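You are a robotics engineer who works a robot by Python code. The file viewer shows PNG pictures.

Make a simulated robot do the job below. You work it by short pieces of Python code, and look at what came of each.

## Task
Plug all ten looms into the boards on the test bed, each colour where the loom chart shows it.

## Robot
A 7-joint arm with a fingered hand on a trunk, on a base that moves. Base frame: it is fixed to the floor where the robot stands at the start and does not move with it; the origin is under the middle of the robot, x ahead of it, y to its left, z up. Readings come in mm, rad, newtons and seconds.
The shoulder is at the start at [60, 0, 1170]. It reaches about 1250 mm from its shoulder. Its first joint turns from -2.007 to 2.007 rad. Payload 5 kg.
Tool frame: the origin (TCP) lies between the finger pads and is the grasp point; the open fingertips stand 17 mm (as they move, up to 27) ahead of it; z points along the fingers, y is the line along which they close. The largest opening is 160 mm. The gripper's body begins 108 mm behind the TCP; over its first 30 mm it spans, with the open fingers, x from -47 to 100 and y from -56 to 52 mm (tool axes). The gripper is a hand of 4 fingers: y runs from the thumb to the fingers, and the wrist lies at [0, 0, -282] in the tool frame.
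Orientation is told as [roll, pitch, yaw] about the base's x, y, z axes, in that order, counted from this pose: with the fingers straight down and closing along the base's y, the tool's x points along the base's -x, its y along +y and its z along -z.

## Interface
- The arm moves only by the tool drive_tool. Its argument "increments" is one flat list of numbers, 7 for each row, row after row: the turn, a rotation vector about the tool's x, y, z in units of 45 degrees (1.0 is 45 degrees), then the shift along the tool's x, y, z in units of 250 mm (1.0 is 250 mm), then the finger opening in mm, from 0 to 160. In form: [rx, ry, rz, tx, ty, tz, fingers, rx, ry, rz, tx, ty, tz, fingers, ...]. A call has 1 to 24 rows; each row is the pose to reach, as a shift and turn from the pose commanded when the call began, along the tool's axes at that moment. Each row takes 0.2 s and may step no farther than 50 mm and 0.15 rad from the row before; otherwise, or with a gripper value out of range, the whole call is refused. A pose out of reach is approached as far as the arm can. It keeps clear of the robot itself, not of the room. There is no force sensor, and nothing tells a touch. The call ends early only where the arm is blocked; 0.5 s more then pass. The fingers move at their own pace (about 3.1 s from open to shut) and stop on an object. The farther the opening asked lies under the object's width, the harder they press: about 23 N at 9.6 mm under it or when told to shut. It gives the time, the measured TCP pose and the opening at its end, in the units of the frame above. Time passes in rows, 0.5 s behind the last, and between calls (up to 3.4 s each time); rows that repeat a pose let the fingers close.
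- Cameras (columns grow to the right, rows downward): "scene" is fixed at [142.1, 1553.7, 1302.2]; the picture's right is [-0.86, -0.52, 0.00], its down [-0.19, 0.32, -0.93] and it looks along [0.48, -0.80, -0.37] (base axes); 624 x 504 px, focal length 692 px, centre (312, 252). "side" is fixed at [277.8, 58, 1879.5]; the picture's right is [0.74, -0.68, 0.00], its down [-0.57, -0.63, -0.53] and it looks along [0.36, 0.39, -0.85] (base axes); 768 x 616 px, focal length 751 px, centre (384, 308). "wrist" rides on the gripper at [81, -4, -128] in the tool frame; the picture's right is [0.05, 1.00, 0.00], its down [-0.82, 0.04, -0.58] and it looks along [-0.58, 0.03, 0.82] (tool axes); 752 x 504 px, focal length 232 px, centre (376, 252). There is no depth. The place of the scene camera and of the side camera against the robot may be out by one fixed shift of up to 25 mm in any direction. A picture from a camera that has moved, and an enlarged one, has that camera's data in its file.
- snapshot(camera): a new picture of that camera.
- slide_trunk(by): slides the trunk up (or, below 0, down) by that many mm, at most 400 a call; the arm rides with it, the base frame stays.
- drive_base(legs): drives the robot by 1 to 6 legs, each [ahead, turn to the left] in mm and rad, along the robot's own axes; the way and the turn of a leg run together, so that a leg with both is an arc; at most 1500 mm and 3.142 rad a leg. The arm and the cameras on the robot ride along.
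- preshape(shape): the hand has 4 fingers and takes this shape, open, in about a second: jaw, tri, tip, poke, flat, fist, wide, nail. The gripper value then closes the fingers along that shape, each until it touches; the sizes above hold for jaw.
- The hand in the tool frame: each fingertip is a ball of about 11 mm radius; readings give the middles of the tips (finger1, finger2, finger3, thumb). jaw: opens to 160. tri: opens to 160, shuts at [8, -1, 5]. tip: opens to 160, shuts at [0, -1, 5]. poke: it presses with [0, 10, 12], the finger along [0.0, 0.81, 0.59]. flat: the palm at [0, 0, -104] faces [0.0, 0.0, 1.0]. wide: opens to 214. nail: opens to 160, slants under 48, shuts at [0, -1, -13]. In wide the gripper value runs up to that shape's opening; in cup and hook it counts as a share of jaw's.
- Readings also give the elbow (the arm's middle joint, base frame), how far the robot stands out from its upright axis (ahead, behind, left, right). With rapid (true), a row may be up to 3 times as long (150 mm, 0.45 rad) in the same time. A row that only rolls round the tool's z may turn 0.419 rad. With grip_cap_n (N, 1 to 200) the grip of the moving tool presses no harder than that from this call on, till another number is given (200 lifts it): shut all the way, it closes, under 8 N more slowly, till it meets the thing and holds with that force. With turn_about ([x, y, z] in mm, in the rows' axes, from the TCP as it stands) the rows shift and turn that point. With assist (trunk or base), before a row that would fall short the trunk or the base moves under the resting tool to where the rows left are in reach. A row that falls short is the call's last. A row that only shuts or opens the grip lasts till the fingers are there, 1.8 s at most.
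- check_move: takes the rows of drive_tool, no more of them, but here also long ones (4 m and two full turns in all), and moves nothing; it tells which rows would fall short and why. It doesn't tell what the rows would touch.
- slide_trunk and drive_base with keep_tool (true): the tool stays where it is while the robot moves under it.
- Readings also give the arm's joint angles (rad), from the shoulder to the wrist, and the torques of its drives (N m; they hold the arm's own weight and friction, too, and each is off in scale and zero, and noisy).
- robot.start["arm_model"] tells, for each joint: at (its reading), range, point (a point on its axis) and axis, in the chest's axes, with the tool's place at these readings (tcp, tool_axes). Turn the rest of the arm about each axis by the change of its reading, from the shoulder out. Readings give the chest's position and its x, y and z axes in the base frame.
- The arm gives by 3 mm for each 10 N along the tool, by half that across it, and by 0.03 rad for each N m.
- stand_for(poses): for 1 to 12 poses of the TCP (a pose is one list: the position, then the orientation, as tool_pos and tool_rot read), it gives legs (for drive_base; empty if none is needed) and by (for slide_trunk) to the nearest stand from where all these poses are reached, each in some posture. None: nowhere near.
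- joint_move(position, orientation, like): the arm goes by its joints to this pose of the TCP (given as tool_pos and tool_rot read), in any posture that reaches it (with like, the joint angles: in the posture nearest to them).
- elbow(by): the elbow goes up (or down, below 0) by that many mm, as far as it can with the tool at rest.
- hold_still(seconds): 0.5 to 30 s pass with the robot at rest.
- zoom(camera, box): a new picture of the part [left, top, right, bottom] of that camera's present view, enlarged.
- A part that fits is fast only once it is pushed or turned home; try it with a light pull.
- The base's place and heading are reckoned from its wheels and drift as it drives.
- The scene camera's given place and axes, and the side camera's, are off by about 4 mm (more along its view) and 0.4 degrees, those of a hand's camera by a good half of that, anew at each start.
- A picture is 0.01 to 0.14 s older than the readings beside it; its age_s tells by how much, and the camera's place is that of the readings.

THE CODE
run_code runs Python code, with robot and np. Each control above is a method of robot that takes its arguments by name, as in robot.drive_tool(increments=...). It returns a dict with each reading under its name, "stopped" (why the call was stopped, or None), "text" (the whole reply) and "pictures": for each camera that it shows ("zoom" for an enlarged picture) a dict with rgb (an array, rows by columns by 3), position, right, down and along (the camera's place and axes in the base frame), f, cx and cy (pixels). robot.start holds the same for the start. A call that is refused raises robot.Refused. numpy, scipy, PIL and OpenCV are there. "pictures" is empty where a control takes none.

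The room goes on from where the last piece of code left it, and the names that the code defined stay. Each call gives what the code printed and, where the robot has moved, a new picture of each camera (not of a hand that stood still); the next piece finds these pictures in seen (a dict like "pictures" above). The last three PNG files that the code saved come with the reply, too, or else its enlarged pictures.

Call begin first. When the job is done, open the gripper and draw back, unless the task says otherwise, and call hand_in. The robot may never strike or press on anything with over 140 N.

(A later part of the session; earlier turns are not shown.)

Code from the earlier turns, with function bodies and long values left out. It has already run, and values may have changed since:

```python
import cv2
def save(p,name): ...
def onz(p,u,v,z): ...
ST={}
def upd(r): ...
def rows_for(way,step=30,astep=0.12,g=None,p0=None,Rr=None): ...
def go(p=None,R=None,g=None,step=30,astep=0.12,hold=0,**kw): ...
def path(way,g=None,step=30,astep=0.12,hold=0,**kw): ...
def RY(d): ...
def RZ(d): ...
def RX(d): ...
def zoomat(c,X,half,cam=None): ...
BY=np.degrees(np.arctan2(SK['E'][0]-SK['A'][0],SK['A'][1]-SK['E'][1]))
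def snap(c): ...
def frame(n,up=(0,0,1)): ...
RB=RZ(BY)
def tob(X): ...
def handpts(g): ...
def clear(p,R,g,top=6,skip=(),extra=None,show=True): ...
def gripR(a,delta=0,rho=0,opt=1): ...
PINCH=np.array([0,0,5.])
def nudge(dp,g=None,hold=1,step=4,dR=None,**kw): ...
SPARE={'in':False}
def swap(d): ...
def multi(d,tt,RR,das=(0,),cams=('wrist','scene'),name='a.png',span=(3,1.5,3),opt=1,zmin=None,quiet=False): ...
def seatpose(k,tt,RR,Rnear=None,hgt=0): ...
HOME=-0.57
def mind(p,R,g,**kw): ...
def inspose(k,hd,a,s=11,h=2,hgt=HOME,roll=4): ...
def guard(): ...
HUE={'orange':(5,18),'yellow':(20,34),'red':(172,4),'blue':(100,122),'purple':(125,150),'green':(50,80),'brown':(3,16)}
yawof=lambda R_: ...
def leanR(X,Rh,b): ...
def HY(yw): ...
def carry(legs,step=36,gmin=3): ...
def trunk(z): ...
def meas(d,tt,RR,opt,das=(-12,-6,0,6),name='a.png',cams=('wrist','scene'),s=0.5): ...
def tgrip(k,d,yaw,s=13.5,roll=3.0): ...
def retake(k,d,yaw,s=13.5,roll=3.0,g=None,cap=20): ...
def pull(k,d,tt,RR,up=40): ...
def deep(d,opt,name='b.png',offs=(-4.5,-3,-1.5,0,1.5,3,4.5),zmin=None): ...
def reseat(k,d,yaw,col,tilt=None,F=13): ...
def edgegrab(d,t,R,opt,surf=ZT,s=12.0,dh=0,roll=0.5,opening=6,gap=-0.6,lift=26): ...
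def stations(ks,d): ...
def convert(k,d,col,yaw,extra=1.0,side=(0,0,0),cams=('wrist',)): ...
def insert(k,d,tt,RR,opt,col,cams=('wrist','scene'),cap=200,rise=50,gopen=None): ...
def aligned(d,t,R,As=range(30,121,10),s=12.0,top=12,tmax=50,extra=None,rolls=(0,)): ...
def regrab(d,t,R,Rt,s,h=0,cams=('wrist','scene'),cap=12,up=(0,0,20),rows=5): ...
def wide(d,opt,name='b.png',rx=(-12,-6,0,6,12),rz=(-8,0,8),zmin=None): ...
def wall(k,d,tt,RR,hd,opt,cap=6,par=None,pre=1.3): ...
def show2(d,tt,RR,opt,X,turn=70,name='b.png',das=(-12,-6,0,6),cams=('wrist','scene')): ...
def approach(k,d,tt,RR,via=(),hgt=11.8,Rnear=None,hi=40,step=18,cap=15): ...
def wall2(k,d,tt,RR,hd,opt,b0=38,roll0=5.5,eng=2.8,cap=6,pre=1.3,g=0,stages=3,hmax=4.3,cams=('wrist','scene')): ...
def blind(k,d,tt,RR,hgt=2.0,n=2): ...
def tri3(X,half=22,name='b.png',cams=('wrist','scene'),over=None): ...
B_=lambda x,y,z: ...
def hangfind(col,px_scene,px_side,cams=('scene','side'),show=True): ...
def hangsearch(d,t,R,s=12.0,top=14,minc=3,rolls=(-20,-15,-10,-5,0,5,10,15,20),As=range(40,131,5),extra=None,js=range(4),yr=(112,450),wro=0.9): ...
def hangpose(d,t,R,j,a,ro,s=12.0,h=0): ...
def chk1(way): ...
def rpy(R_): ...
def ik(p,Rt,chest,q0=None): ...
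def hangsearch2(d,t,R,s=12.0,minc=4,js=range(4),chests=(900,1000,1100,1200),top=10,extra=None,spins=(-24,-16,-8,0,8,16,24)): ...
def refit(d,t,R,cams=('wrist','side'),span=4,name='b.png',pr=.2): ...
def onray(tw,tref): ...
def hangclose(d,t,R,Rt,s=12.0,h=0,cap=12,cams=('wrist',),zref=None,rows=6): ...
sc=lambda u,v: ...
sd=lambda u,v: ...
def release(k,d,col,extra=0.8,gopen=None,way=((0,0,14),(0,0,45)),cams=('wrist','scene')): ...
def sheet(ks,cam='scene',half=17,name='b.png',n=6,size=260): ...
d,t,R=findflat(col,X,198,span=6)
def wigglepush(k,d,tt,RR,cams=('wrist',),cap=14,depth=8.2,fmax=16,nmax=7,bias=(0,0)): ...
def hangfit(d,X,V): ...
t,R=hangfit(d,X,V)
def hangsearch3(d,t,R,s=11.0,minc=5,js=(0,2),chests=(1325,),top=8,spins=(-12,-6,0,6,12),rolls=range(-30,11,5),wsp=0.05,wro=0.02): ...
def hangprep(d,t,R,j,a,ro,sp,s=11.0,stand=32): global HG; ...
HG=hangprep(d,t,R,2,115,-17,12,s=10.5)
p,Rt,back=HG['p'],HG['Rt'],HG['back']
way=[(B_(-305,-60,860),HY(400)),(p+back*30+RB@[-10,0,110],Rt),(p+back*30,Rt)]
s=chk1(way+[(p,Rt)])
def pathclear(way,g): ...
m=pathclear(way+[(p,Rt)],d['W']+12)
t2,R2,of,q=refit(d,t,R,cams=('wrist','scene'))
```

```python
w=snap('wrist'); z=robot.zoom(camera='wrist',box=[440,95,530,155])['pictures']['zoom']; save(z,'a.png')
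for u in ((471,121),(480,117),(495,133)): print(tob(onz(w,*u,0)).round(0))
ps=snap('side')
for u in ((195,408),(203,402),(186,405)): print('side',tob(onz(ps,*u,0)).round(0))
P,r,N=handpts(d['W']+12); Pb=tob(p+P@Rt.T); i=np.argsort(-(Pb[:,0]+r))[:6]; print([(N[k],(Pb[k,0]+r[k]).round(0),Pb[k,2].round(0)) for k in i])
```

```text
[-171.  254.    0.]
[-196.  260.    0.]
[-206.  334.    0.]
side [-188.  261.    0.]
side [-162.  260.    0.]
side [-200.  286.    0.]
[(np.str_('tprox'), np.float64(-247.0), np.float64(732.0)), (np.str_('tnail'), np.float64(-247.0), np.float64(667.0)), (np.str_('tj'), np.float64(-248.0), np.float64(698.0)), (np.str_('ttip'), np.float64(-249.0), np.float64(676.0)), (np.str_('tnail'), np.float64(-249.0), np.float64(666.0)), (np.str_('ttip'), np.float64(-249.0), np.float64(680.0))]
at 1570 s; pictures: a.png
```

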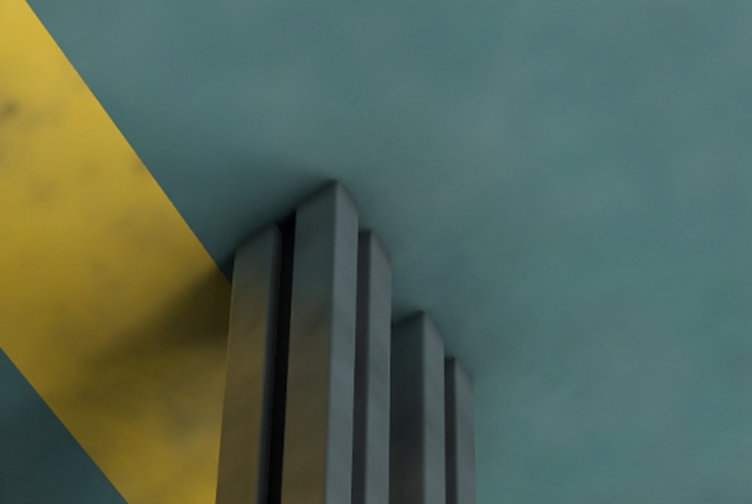

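```python
def hangtake(d,t,R,cams=('wrist','scene'),cap=12,near=10):
    Rt,back,s=HG['Rt'],HG['back'],HG['s']
    t2,R2,of,q=refit(d,t,R,cams=cams,name='a.png'); assert min(q)>0.45
    w=snap('wrist'); e=t2+of-R2[:,0]*s-(w['tp']+w['tR']@PINCH); go(ST['p']+e+back*near,Rt,step=7,hold=3)
    t3,R3,of,q=refit(d,t2,R2,cams=cams,span=2.5,name='a.png'); assert q[0]>0.45 and np.linalg.norm(t3-t2)<5
    w=snap('wrist'); e=t3+of-R3[:,0]*s-(w['tp']+w['tR']@PINCH); print('to go',e@Rt); go(ST['p']+e,Rt,step=5,hold=3)
    nudge([0,0,0],g=0,hold=8,grip_cap_n=cap); SPARE['in']=True; ft=ST['r']['fingertips']; print('closed',ST['r']['grip_width'],'tips %.1f'%(ft[1][1]-ft[3][1]))
    dd=HG['dd']; G=gripR(HG['a'],0,0,1)@RX(-3); RR=G.T; tt=PINCH+RR@[s,0,0]
    nudge(RB@[-12,0,22],step=8,hold=1,g=max(0,dd['W']-9))
    multi(dd,tt,RR,das=(-8,0,8),cams=cams,name=None,span=(3,2.5,3),opt=1,quiet=True)
    tt,RR=wide(dd,1,'b.png',rx=(-14,-7,0,7),rz=(-8,0,8)); return dd,tt,RR
dd,tt,RR=hangtake(d,t2,R2)
```

```text
moved [ 0.02 -0.05 -0.03] [0.98, 0.91] [ 0.44 -0.68  0.78] turn [-0. -0.  0.]
moved [-0.09  0.3   0.2 ] [0.97, 0.95] [ 0.41 -0.03  0.05] turn [ 0. -0.  0.]
to go [-8.82  0.6   4.54]
closed 16.6 tips 37.2
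[(-2.4, [0.98, 0.33]), (-1.7, [0.96, 0.37]), (0.0, [0.97, 0.77]), (1.8, [0.87, 0.27]), (1.8, [0.87, 0.28])]
a 115 s 11.1 h 0.8 y [0.05 1.   0.08] [0.97, 0.77]
at 1576 s; pictures: scene, wrist, side, a.png, b.png
```

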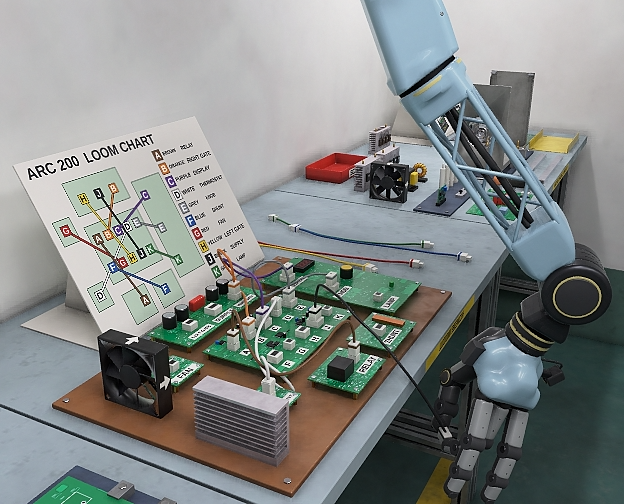

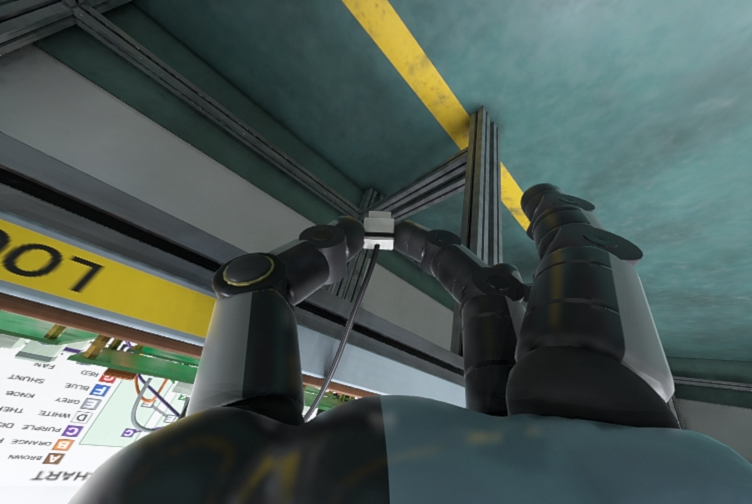

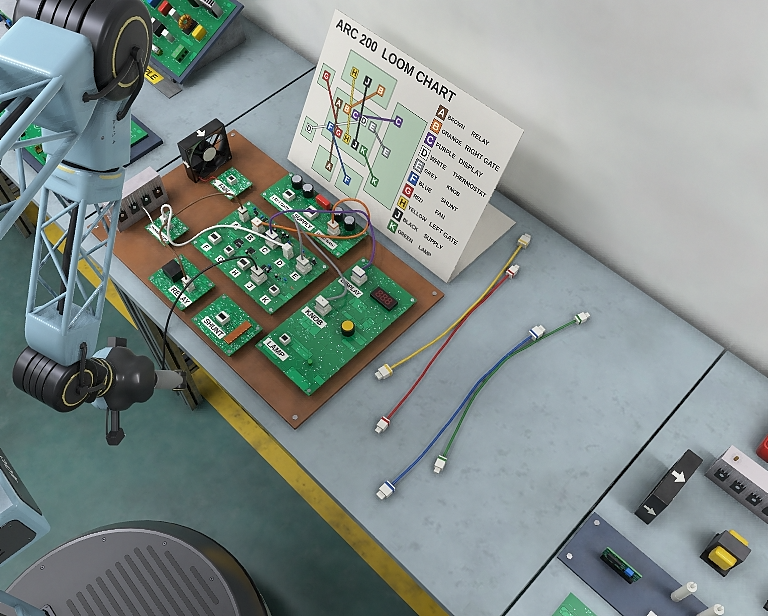

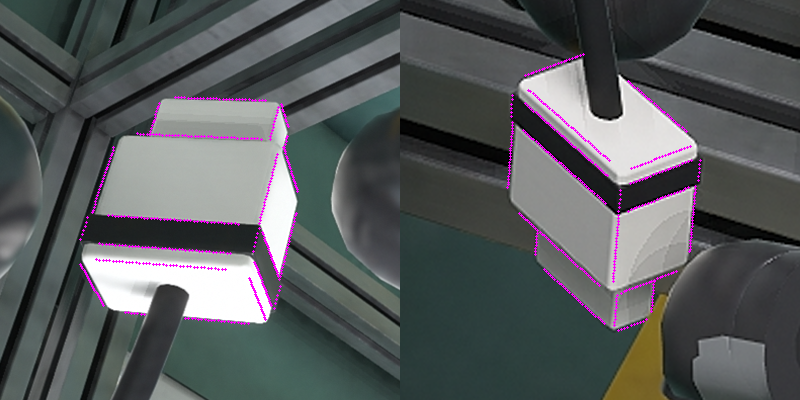

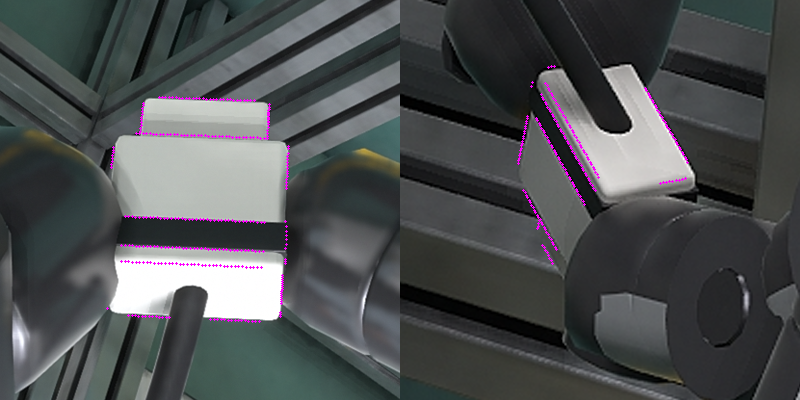

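```python
Qh=frame(RZ(BY-6)[:,0])@RY(90)   # nose down, W along the table's edge
Qh=Qh if (ST['R']@RR)[:,1]@Qh[:,1]>0 else Qh@RX(180)
Rh=Qh@RR.T; ph=t2+[0,0,1]-Rh@tt; SPARE['in']=False; print(yawof(Rh),mind(ph,Rh,d['W']+12))
way=[(ph+RB@[-6,0,10],Rh),(ph,Rh)]; s=chk1(way+[(ph+RB@[-22,0,0],Rh),(ph+RB@[-22,0,120],Rh)]); print(s); assert s.startswith('every')
path(way,step=8,astep=0.1,hold=2)
nudge([0,0,0],g=d['W']+12,hold=4,grip_cap_n=200)
nudge(RB@[-22,0,0],step=6,hold=4); upd(robot.hold_still(seconds=2))
X=t2+[0,0,6]; V=[zoomat(c_,X,26) for c_ in ('wrist','scene','side')]
save(np.hstack([cv2.resize(p_['rgb'],(520,420)) for p_ in V]),'b.png')
```

```text
354.571822203135 (2.9, 'table', 'spp-30')
every row is in reach
at 1585 s; pictures: scene, wrist, side, b.png
```

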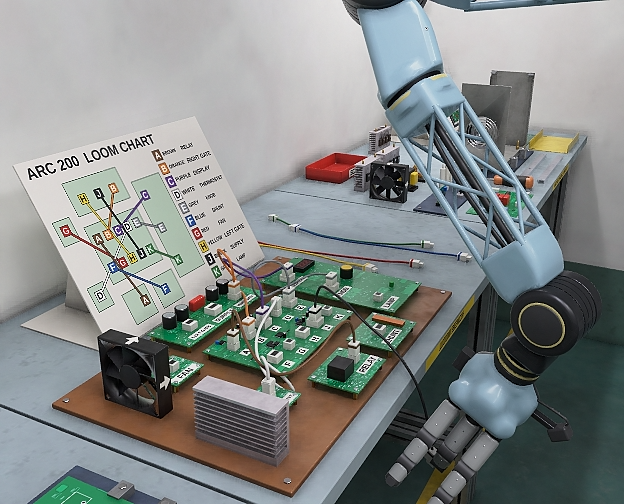

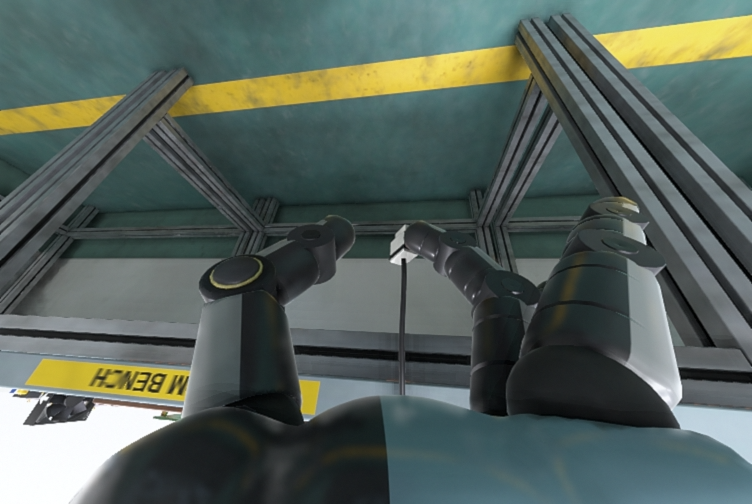

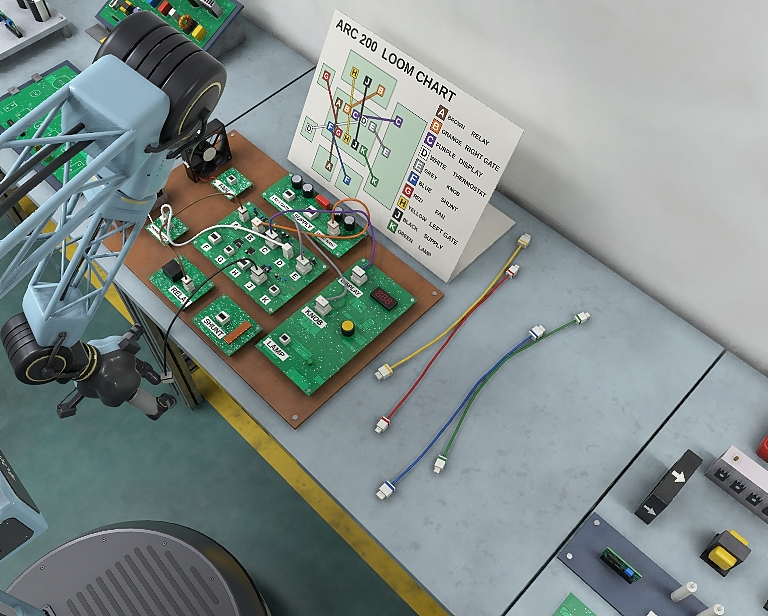

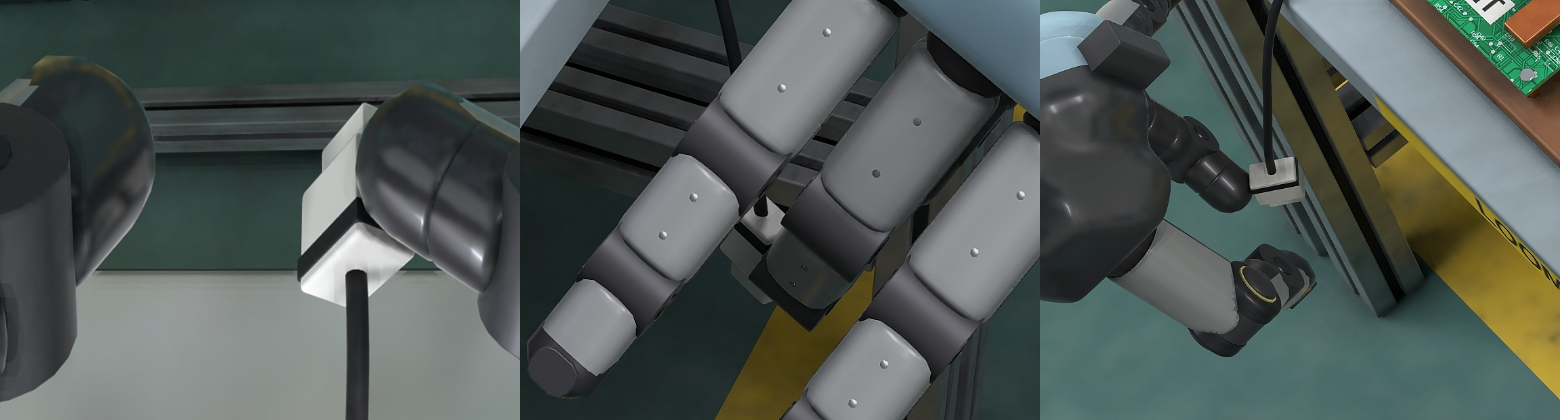

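```python
s=chk1([(ST['p']+RB@[-6,-16,0],ST['R'])]); print(s); nudge(RB@[-6,-16,0],step=6,hold=2)
print(HUE)
C0=B_(75,-55,850); Vs=[zoomat('scene',C0,115),zoomat('side',C0,125)]
save(np.hstack([p_['rgb'] if p_['rgb'].shape[0]==616 else cv2.resize(p_['rgb'],(763,616)) for p_ in Vs]),'a.png')
```

```text
every row is in reach
{'orange': (5, 18), 'yellow': (20, 34), 'red': (172, 4), 'blue': (100, 122), 'purple': (125, 150), 'green': (50, 80), 'brown': (3, 16)}
at 1586 s; pictures: scene, wrist, side, a.png
```

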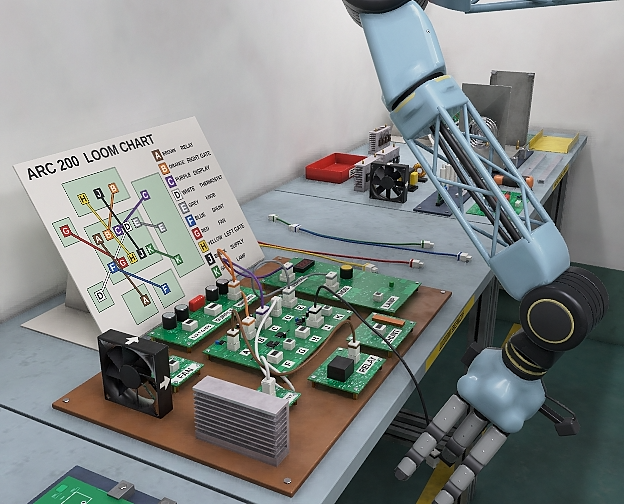

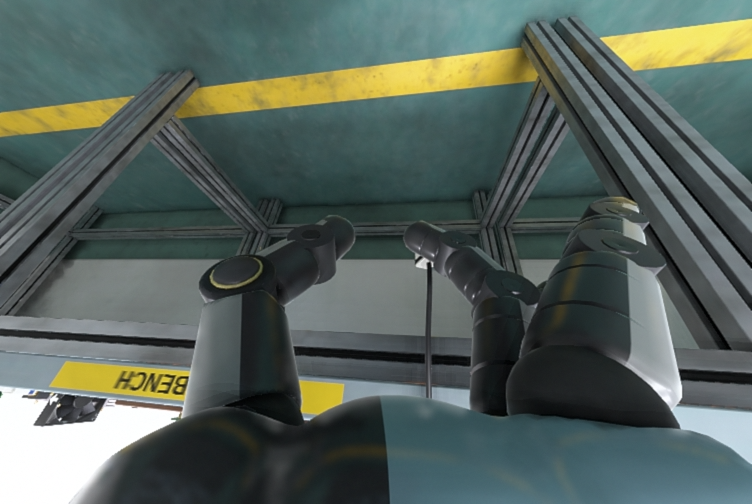

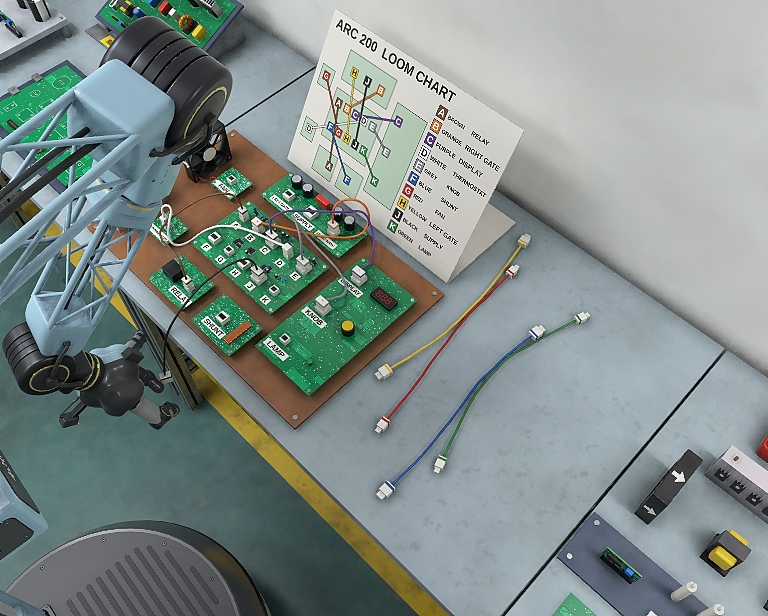

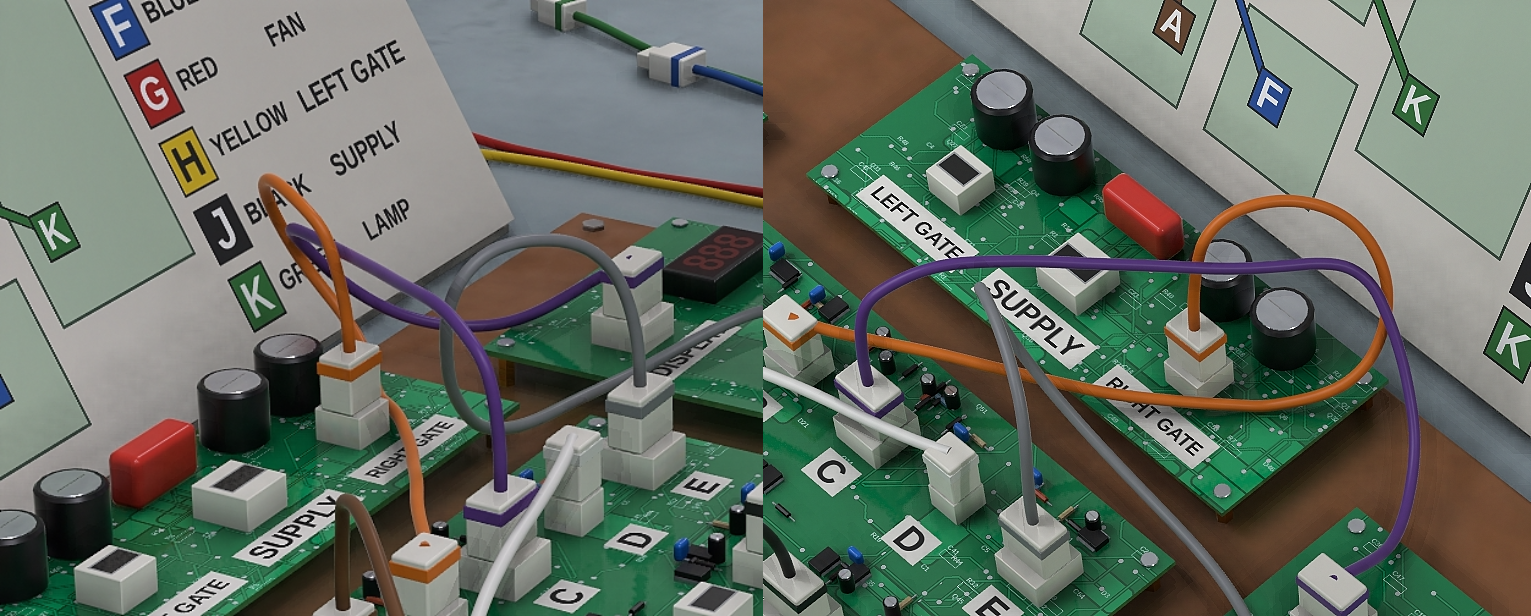

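```python
def dense(P,n=120):
    P=np.array(P,float); s=np.r_[0,np.cumsum(np.linalg.norm(np.diff(P,axis=0),axis=1))]; u=np.linspace(0,s[-1],n); return np.c_[np.interp(u,s,P[:,0]),np.interp(u,s,P[:,1])]
def dirs(p_,U): 
    D=p_['along']+((U[:,:1]-p_['cx'])*p_['right']+(U[:,1:]-p_['cy'])*p_['down'])/p_['f']; return D/np.linalg.norm(D,axis=1)[:,None]
def curve3(pa,A,pb,Bq):
    a,b=dirs(pa,dense(A)),dirs(pb,dense(Bq)); w0=pa['position']-pb['position']; ab=a@b.T; da=a@w0; db=b@w0
    s=(ab*db[None]-da[:,None])/(1-ab**2); u=(db[None]-ab*da[:,None])/(1-ab**2)
    Xa=pa['position']+s[...,None]*a[:,None]; Xb=pb['position']+u[...,None]*b[None]; Cst=np.linalg.norm(Xa-Xb,axis=2); n=len(a); Dm=np.full((n+1,n+1),1e9); Dm[0,0]=0
    for i in range(n):
        for j in range(n): Dm[i+1,j+1]=Cst[i,j]+min(Dm[i,j],Dm[i,j+1]+0.3,Dm[i+1,j]+0.3)
    i=j=n; out=[]
    while i>0 and j>0:
        out.append((Xa[i-1,j-1]+Xb[i-1,j-1])/2); k=np.argmin([Dm[i-1,j-1],Dm[i-1,j]+0.3,Dm[i,j-1]+0.3]); i-=k!=2; j-=k!=1
    return np.array(out[::-1])
f1=lambda L:np.array(L)*624/763; f2=lambda L:np.array(L)-[763,0]
CAB={}
CAB['purple']=curve3(Vs[0],f1([(500,488),(497,420),(485,360),(455,320),(410,292),(350,258),(300,230),(290,235),(300,265),(340,298),(400,318),(470,328),(540,312),(610,272)]),Vs[1],f2([(866,382),(862,330),(875,295),(920,270),(1000,261),(1100,266),(1220,268),(1320,263),(1365,280),(1395,330),(1412,420),(1405,510),(1385,555),(1355,575)]))
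CAB['orange']=curve3(Vs[0],f1([(348,348),(342,290),(325,235),(295,195),(270,178),(264,195),(280,235),(310,275),(350,320),(385,400),(408,440),(416,490),(422,535)]),Vs[1],f2([(1193,328),(1196,270),(1212,230),(1250,205),(1295,201),(1345,218),(1378,260),(1385,315),(1360,370),(1310,400),(1240,406),(1130,395),(1000,372),(900,347),(815,328)]))
CAB['grey']=curve3(Vs[0],f1([(641,385),(635,320),(615,275),(570,245),(530,241),(480,258),(450,310),(450,380),(480,425),(530,422),(600,388),(680,345),(763,315)]),Vs[1],f2([(1031,520),(1025,440),(1012,360),(992,305),(980,285),(995,320),(1030,370),(1100,450),(1170,540),(1225,612)]))
for k,c in CAB.items(): print(k,tob(c[::12]).round(0).astype(int).tolist())
def cabclear(p,R,g,lift=0):
    P,r,N=handpts(g); W_=p+P@R.T; out={}
    for k,c in CAB.items():
        D=np.linalg.norm(W_[:,None]-c[None],axis=2).min(1)-r-2
        for nm in set(N[D<6]): out[k+'/'+nm]=round(float(D[N==nm].min()))
    return out
for yw,a in ((180,105),(180,90),(360,115),(360,90)):
    SPARE['in']=True; pp,Rr=inspose('SUPPLY',yw,a,h=0,roll=2); print(yw,a,mind(pp,Rr,16,skip=('sSUPPLY',)))
    for z in (0,20,40): print('    ',z,cabclear(pp+[0,0,z],Rr,16))
SPARE['in']=False
```

```text
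purple [[0, 1, 832], [1, 0, 854], [11, -4, 872], [34, -16, 875], [57, -34, 871], [80, -52, 865], [104, -70, 859], [128, -88, 854], [137, -107, 830], [125, -126, 813], [107, -142, 804], [87, -155, 807], [66, -163, 819]]
orange [[91, -60, 832], [93, -60, 851], [99, -60, 869], [119, -68, 877], [139, -88, 861], [139, -100, 839], [128, -104, 824], [111, -98, 811], [90, -78, 806], [68, -54, 810], [48, -28, 814], [29, -1, 819], [11, 24, 825]]
grey [[0, -80, 831], [2, -78, 856], [10, -68, 875], [19, -53, 884], [28, -31, 881], [34, -28, 858], [38, -39, 836], [41, -54, 820], [41, -74, 812], [37, -97, 809], [32, -122, 810], [23, -143, 816], [10, -153, 828]]
180 105 (3.7, 'supb', 'spn30')
     0 {'purple/sp30': -7, 'purple/spp30': 6, 'purple/fmid': 6, 'orange/fmid': -1, 'orange/spn30': 2, 'orange/fprox': -3, 'orange/spp30': -11, 'orange/sp30': -8}
     20 {'purple/sp30': -8, 'orange/spn30': 3, 'orange/sp30': -8, 'orange/spp30': 3, 'orange/fmid': 6}
     40 {'purple/sp30': -1, 'orange/sp30': 0}
180 90 (6.7, 'pRGATE', 'fj')
     0 {'purple/sp30': -10, 'purple/fprox': 3, 'purple/fmid': -1, 'orange/fmid': 3, 'orange/spn30': -2, 'orange/fprox': 2, 'orange/spp30': -8, 'orange/sp30': -6}
     20 {'purple/fj': 5, 'purple/sp30': -4, 'purple/fmid': 4, 'orange/sp30': 0}
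     40 {'purple/sp30': 4, 'orange/sp30': 5}
360 115 (0.3, 'supb', 'spn30')
     0 {'purple/tmid': -11, 'purple/tprox': -6}
     20 {'purple/tmid': -6, 'purple/tj': 1, 'purple/ttip': 3}
     40 {'purple/tj': 5}
360 90 (7.0, 'cap70', 'sp-30')
     0 {'purple/tmid': -6, 'purple/tprox': -4, 'orange/tmid': -3, 'orange/tprox': -6}
     20 {'purple/tmid': 4, 'purple/tj': 5}
     40 {}
at 1586 s; pictures: none, as the robot has not moved
```

```python
SPARE['in']=True
for a in (100,105,110):
    pp,Rr=inspose('SUPPLY',180,a,h=0,roll=2); print(a,[x for x in clear(pp,Rr,16,skip=('sSUPPLY',),show=False) if x[1]=='chart'],mind(pp,Rr,16,skip=('sSUPPLY',)))
SPARE['in']=False
way=[(ST['p']+RB@[-12,-8,0],ST['R']),(p+back*38+RB@[0,8,0],Rt)]; s=chk1(way); print(s,pathclear(way,d['W']+12)); assert s.startswith('every')
path(way,step=10,astep=0.1,hold=3); upd(robot.hold_still(seconds=1.5))
t,R,of,q=refit(d,t2+RB@[0,8,0],R2,cams=('wrist','scene'),span=10)
```

```text
100 [(30.5, 'chart', 'cam')] (5.3, 'cap-70', 'sp30')
105 [(15.4, 'chart', 'cam')] (3.7, 'supb', 'spn30')
110 [(0.8, 'chart', 'cam')] (0.8, 'chart', 'cam')
every row is in reach (31.6, 'table', 'tprox')
moved [-3.38  9.93  0.46] [0.97, 0.43] [ 1.51  1.77 -1.16] turn [-7.3  0.5  0.5]
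at 1590 s; pictures: scene, wrist, side, b.png
```

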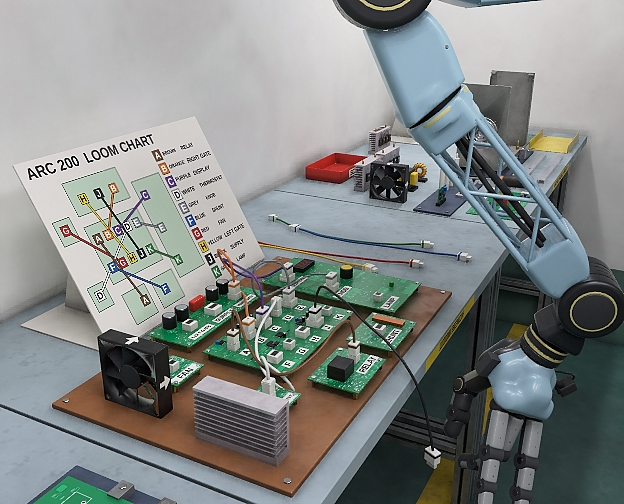

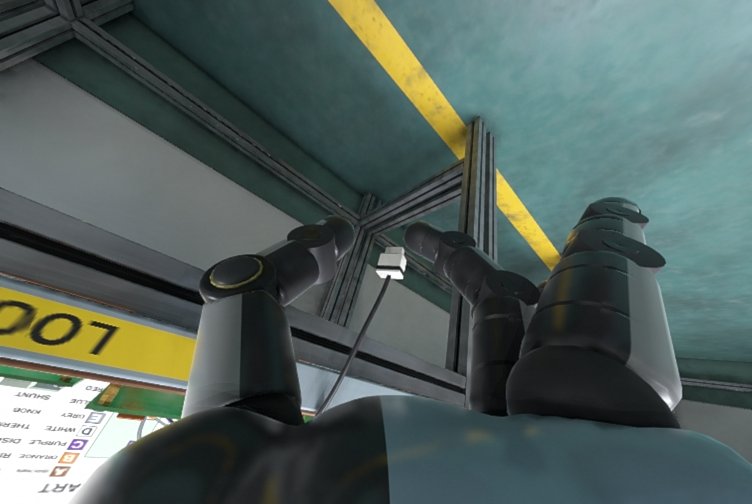

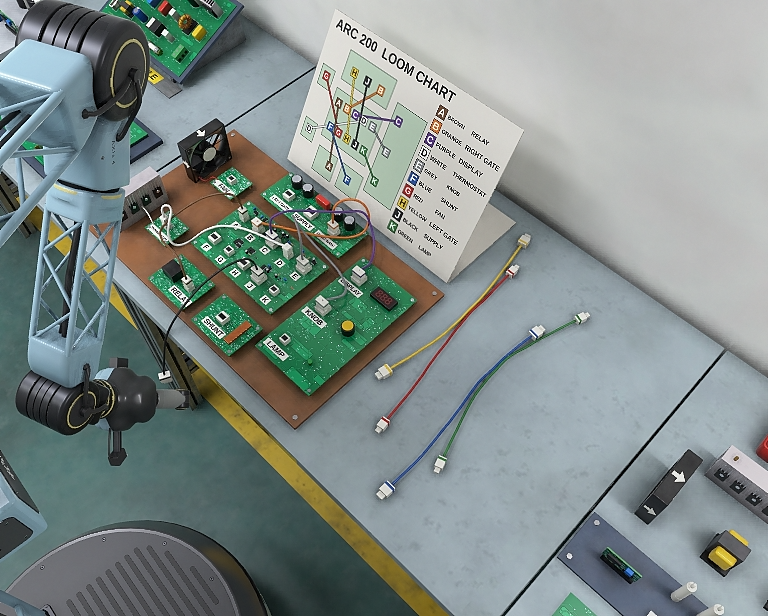

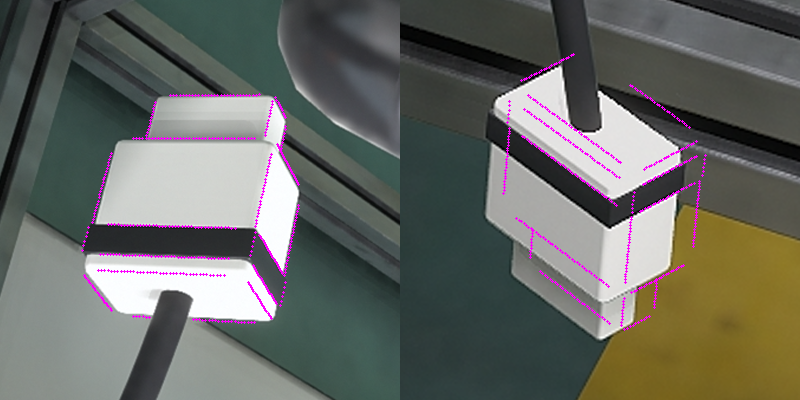

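```python
t,R,of,q=refit(d,t+of,R,cams=('wrist','scene'),span=4); print(tob(t),'W axis at %.0f'%np.degrees(np.arctan2(R[1,1],R[0,1])))
o=hangsearch3(d,t,R,s=10.0,minc=4,js=(2,),spins=(6,12,16),rolls=range(-33,-14,3),wro=0.01,wsp=0.03)
```

```text
moved [0.18 0.03 0.02] [0.96, 0.94] [ 0.25  0.36 -0.4 ] turn [-0.2 -0.5 -0.2]
[-277.45    2.7   657.06] W axis at -22
(25.2, 2, 'w', 100, -33, 12, 'yaw 416 tilt 32', (4.5, 'table', 'tprox')) [(1325, [-1.25, 1.48, -0.2, 2.16, 0.65, -0.61, -1.83])]
(27.0, 2, 'w', 105, -33, 6, 'yaw 422 tilt 33', (5.3, 'table', 'tprox')) [(1325, [-1.25, 1.52, -0.2, 2.2, 0.52, -0.8, -1.74])]
(28.3, 2, 'w', 105, -30, 12, 'yaw 416 tilt 31', (5.2, 'table', 'tprox')) [(1325, [-1.22, 1.49, -0.2, 2.2, 0.49, -0.74, -1.67])]
(28.6, 2, 'w', 100, -33, 16, 'yaw 412 tilt 32', (6.5, 'table', 'tprox')) [(1325, [-1.25, 1.47, -0.2, 2.14, 0.71, -0.56, -1.83])]
(30.0, 2, 'w', 105, -27, 16, 'yaw 412 tilt 28', (4.4, 'table', 'tprox')) [(1325, [-1.19, 1.47, -0.2, 2.2, 0.44, -0.7, -1.61])]
(30.1, 2, 'w', 110, -30, 6, 'yaw 422 tilt 33', (5.0, 'table', 'tprox')) [(1325, [-1.21, 1.54, -0.2, 2.23, 0.4, -0.93, -1.64])]
(31.6, 2, 'w', 110, -27, 12, 'yaw 416 tilt 31', (5.7, 'table', 'tprox')) [(1325, [-1.19, 1.52, -0.2, 2.23, 0.38, -0.87, -1.56])]
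(31.7, 2, 'w', 105, -30, 16, 'yaw 412 tilt 31', (7.7, 'table', 'tprox')) [(1325, [-1.23, 1.48, -0.2, 2.18, 0.54, -0.68, -1.65])]
at 1590 s; pictures: b.png
```

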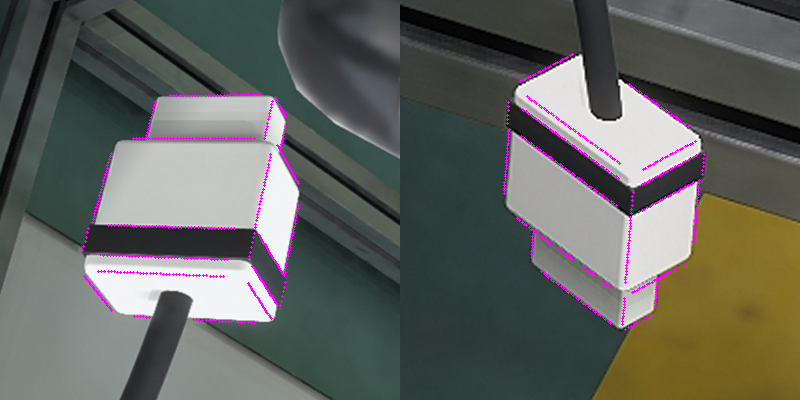

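```python
HG=hangprep(d,t,R,2,104,-30,13,s=9.5); p,Rt,back=HG['p'],HG['Rt'],HG['back']
way=[(p+back*32,Rt)]; s=chk1(way+[(p,Rt)]); print(s,pathclear(way,d['W']+14)); assert s.startswith('every')
path(way,step=8,astep=0.08,hold=3,g=d['W']+15)
dd,tt,RR=hangtake(d,t,R)
```

```text
[(5.3, 'table', 'tprox'), (50.3, 'bed', 'tprox')]
back [-0.63 -0.78  0.  ] yaw 414.70602917131214
every row is in reach (24.8, 'table', 'tprox')
moved [ 0.11 -0.39 -0.24] [0.96, 0.98] [-0.15 -0.78  0.77] turn [ 0.1 -0.1 -0. ]
moved [-0.31  0.79  0.62] [0.91, 0.94] [-0.37 -0.54  0.57] turn [ 0.   0.  -0.1]
to go [-9.63  1.96  2.05]
closed 15.8 tips 33.9
[(-2.2, [0.85, 0.3]), (-1.5, [0.92, 0.4]), (0.0, [0.82, 0.79]), (1.8, [0.83, 0.32]), (1.8, [0.81, 0.3])]
a 106 s 8.3 h -0.8 y [-0.02  1.   -0.01] [0.82, 0.79]
at 1598 s; pictures: scene, wrist, side, a.png, b.png
```

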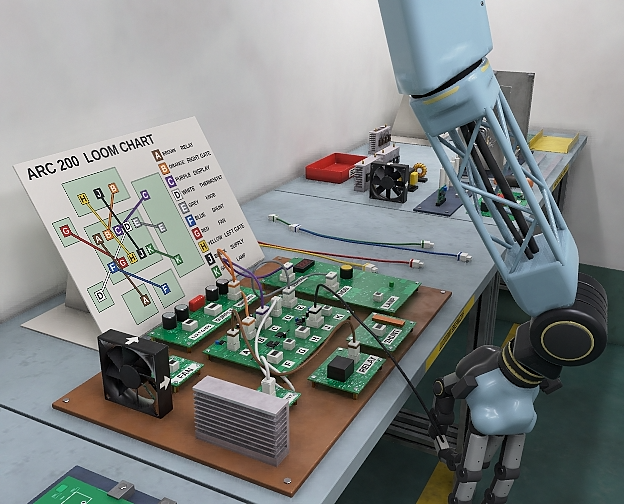

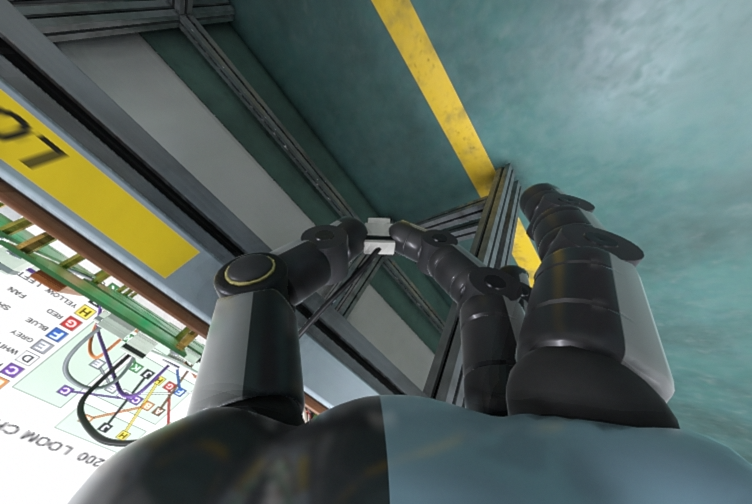

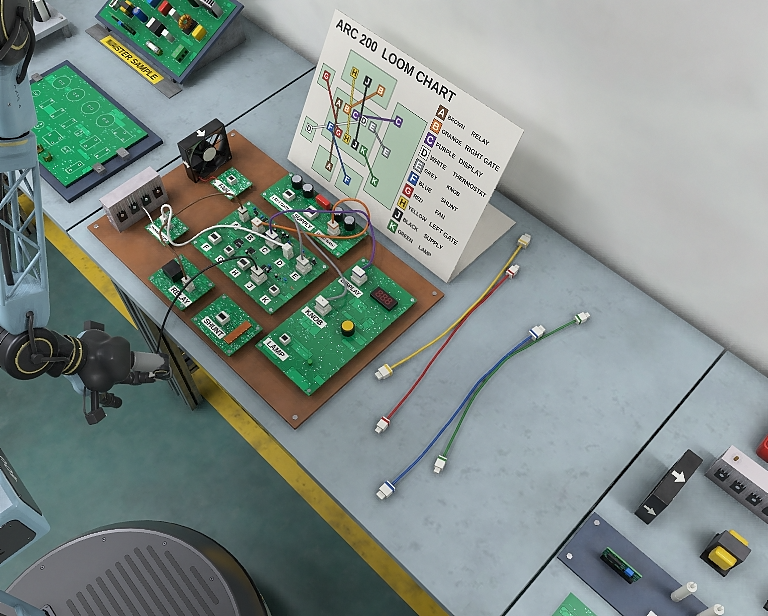

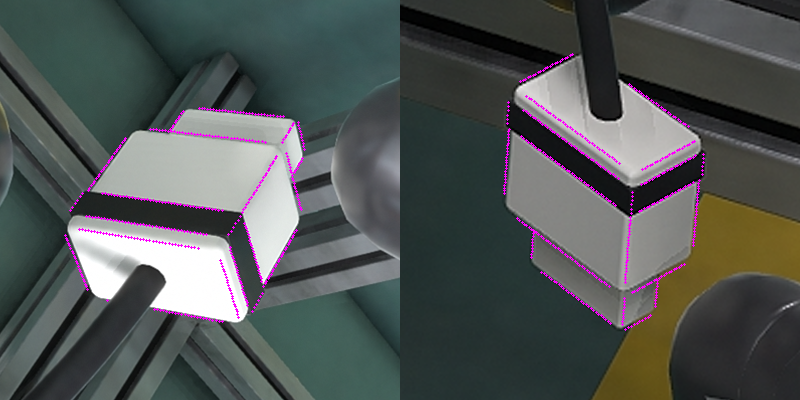

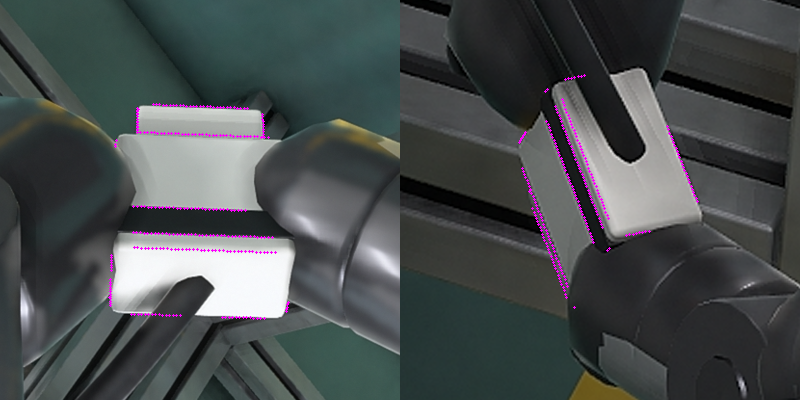

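```python
SPARE['in']=True
way=[(ST['p']+RB@[-10,0,120],Rt),(B_(-285,-30,870),HY(395)),(B_(-215,-30,935),HY(375)),(B_(-170,0,975),HY(350))]
s=chk1(way); m=pathclear(way,16); print(s,m); assert s.startswith('every') and m[0]>3
path(way,step=22,astep=0.1); print(ST['r']['grip_width'],ST['q'])
trunk(1000)
pe,Re=seatpose('SUPPLY',tt,RR,Rnear=HY(184),hgt=HOME); clear(pe,Re,16,skip=('sSUPPLY',),top=8); print(cabclear(pe,Re,16))
for c in (900,1000): print(c,ik(pe,Re,c,np.array([-0.4,0.6,0,1.3,0,1.2,1.7])))
```

```text
every row is in reach (23.8, 'table', 'tprox')
14.9 [-0.78  0.67 -0.35  2.25  0.87  0.34 -1.73]
trunk None 1001.3 [-1.31  0.15 -0.9   2.1   0.19  0.93 -1.11]
[(-1.1, 'supb', 'spn30'), (1.9, 'supb', 'sp30'), (3.2, 'cap-70', 'sp30'), (3.3, 'supb', 'tnail'), (4.5, 'pRGATE', 'fj'), (4.6, 'pRGATE', 'fmid'), (5.7, 'pRGATE', 'ftip'), (9.4, 'cap-46', 'fj')]
{'purple/sp30': -6, 'purple/fprox': 6, 'purple/spp30': 3, 'purple/fmid': 5, 'orange/fmid': -3, 'orange/spn30': 5, 'orange/fprox': -5, 'orange/spp30': -9, 'orange/sp30': -6}
900 (array([-0.44,  0.77, -0.2 ,  1.19,  0.18,  1.46,  1.73]), np.float64(9.953633388470052e-07))
1000 (array([-0.45,  0.86, -0.2 ,  1.27,  0.2 ,  1.31,  1.71]), np.float64(6.220594934417104e-07))
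at 1608 s; pictures: scene, wrist, side
```

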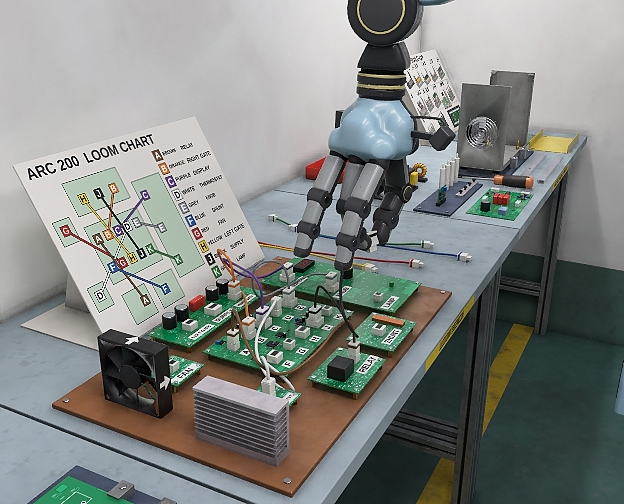

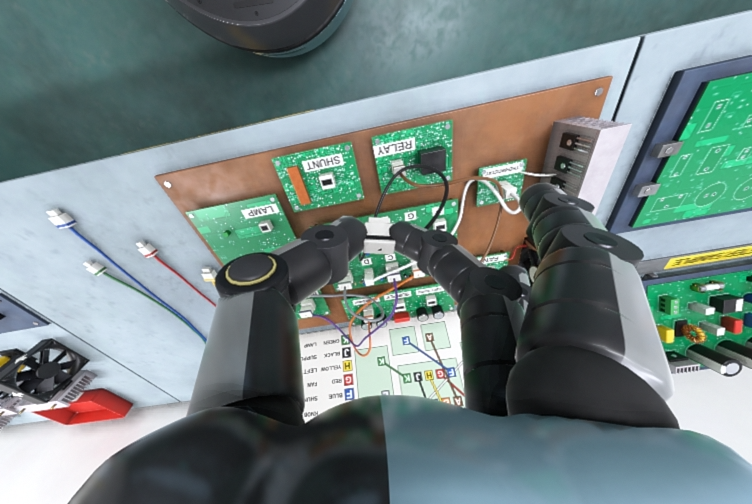

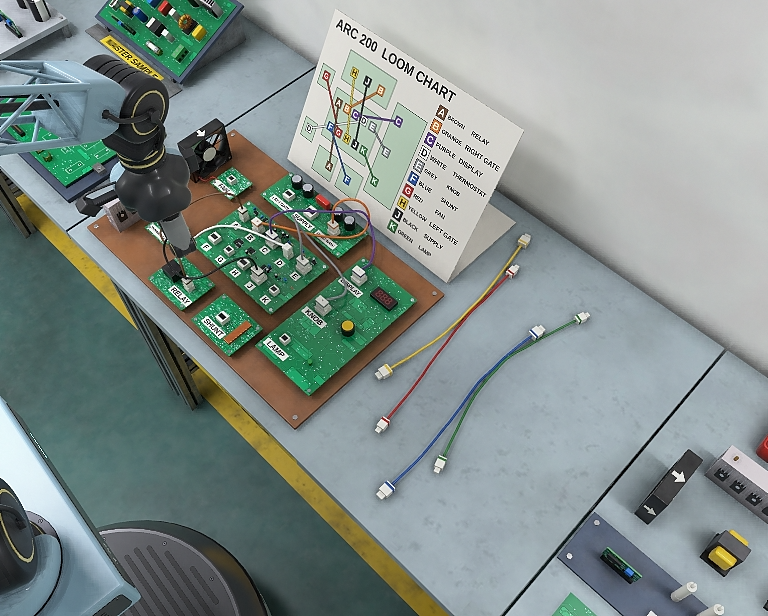

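```python
go(B_(-160,0,1050),HY(345),step=20,hold=2)
save(np.hstack([cv2.resize(zoomat(c_,B_(-130,10,900),130)['rgb'],(780,630)) for c_ in ('scene','side')]),'a.png'); print(ST['q'])
```

```text
[-1.33  0.07 -0.9   1.99  0.1   1.09 -0.93]
at 1610 s; pictures: scene, wrist, side, a.png
```

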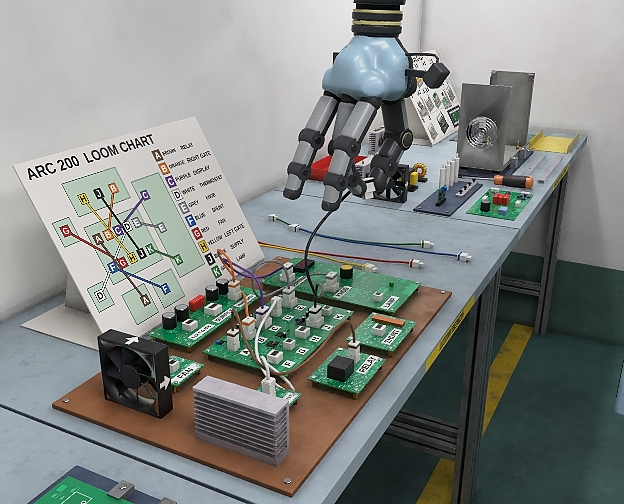

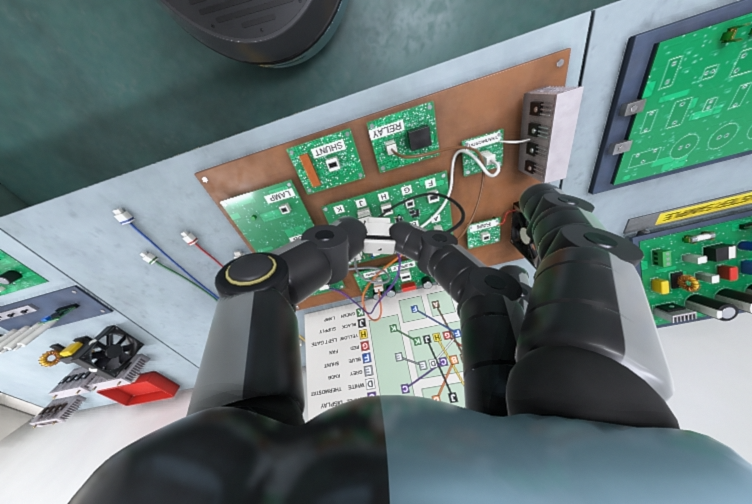

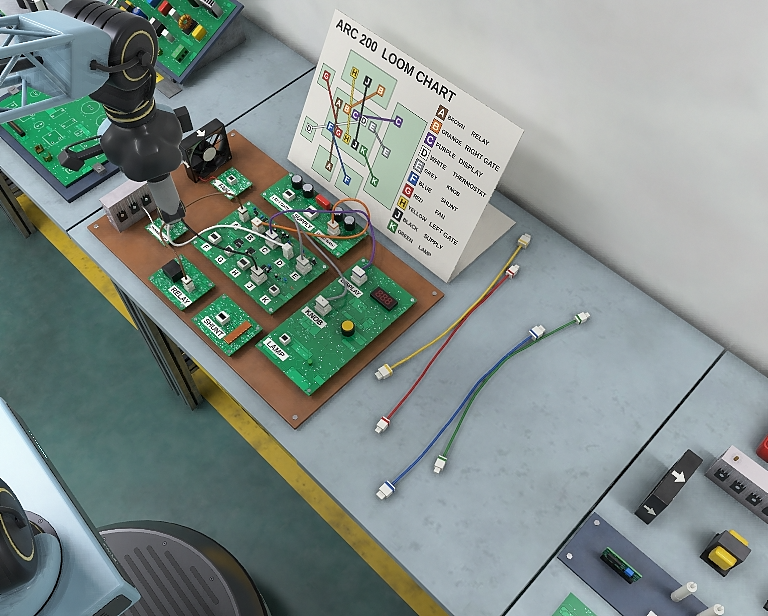

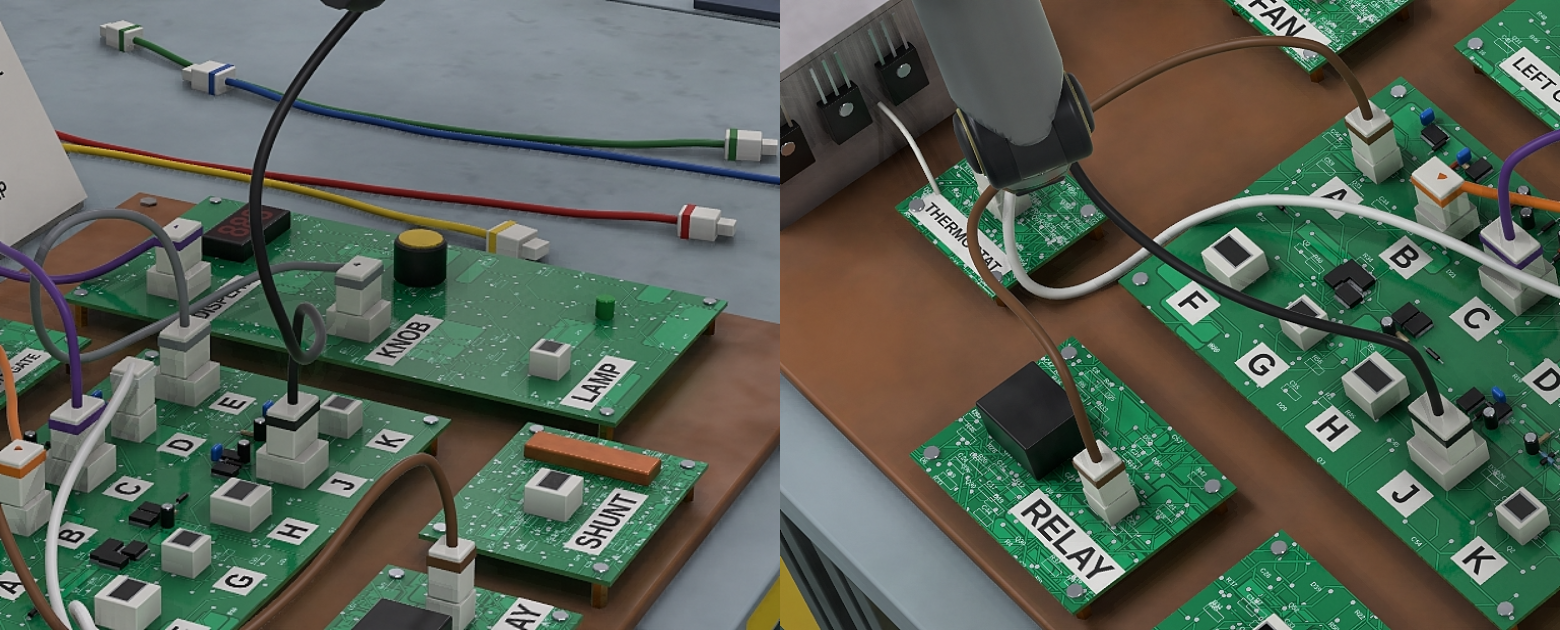

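```python
carry([[(B_(-110,45,1050),295),(B_(-10,25,1050),235)],[(B_(50,-70,1035),180),(B_(60,-245,985),138)]],step=24,gmin=5)
nudge([0,0,0],hold=3); print(ST['q'])
save(np.hstack([cv2.resize(zoomat(c_,B_(0,-110,900),150)['rgb'],(780,630)) for c_ in ('scene','side')]),'a.png')
```

```text
g 14.8 Traceback (most recent call last):
  File "code279", line 1, in <module>
    carry([[(B_(-110,45,1050),295),(B_(-10,25,1050),235)],[(B_(50,-70,1035),180),(B_(60,-245,985),138)]],step=24,gmin=5)
    ~~~~~^^^^^^^^^^^^^^^^^^^^^^^^^^^^^^^^^^^^^^^^^^^^^^^^^^^^^^^^^^^^^^^^^^^^^^^^^^^^^^^^^^^^^^^^^^^^^^^^^^^^^^^^^^^^^^^
  File "code137", line 11, in carry
    way=[(np.array(X_,float),HY(y_)) for X_,y_ in leg]; s=chk(way); assert s.startswith('every'),s
                                                                           ~~~~~~~~~~~~^^^^^^^^^
AssertionError: would fall short: row 3, 4 (row 3: the arm would meet the robot's body; short by 71.0 mm and 0.279 rad; another posture of the arm reaches the last pose; with assist the robot looks for a place from which the rows are in reach)
fingertips at the last pose, as now bent (base frame): [[717.0, 474.0, 985.0], [748.0, 552.0, 981.0], [669.0, 509.0, 986.0], [771.0, 578.0, 982.0]]
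at 1617 s; pictures: scene, wrist, side
```

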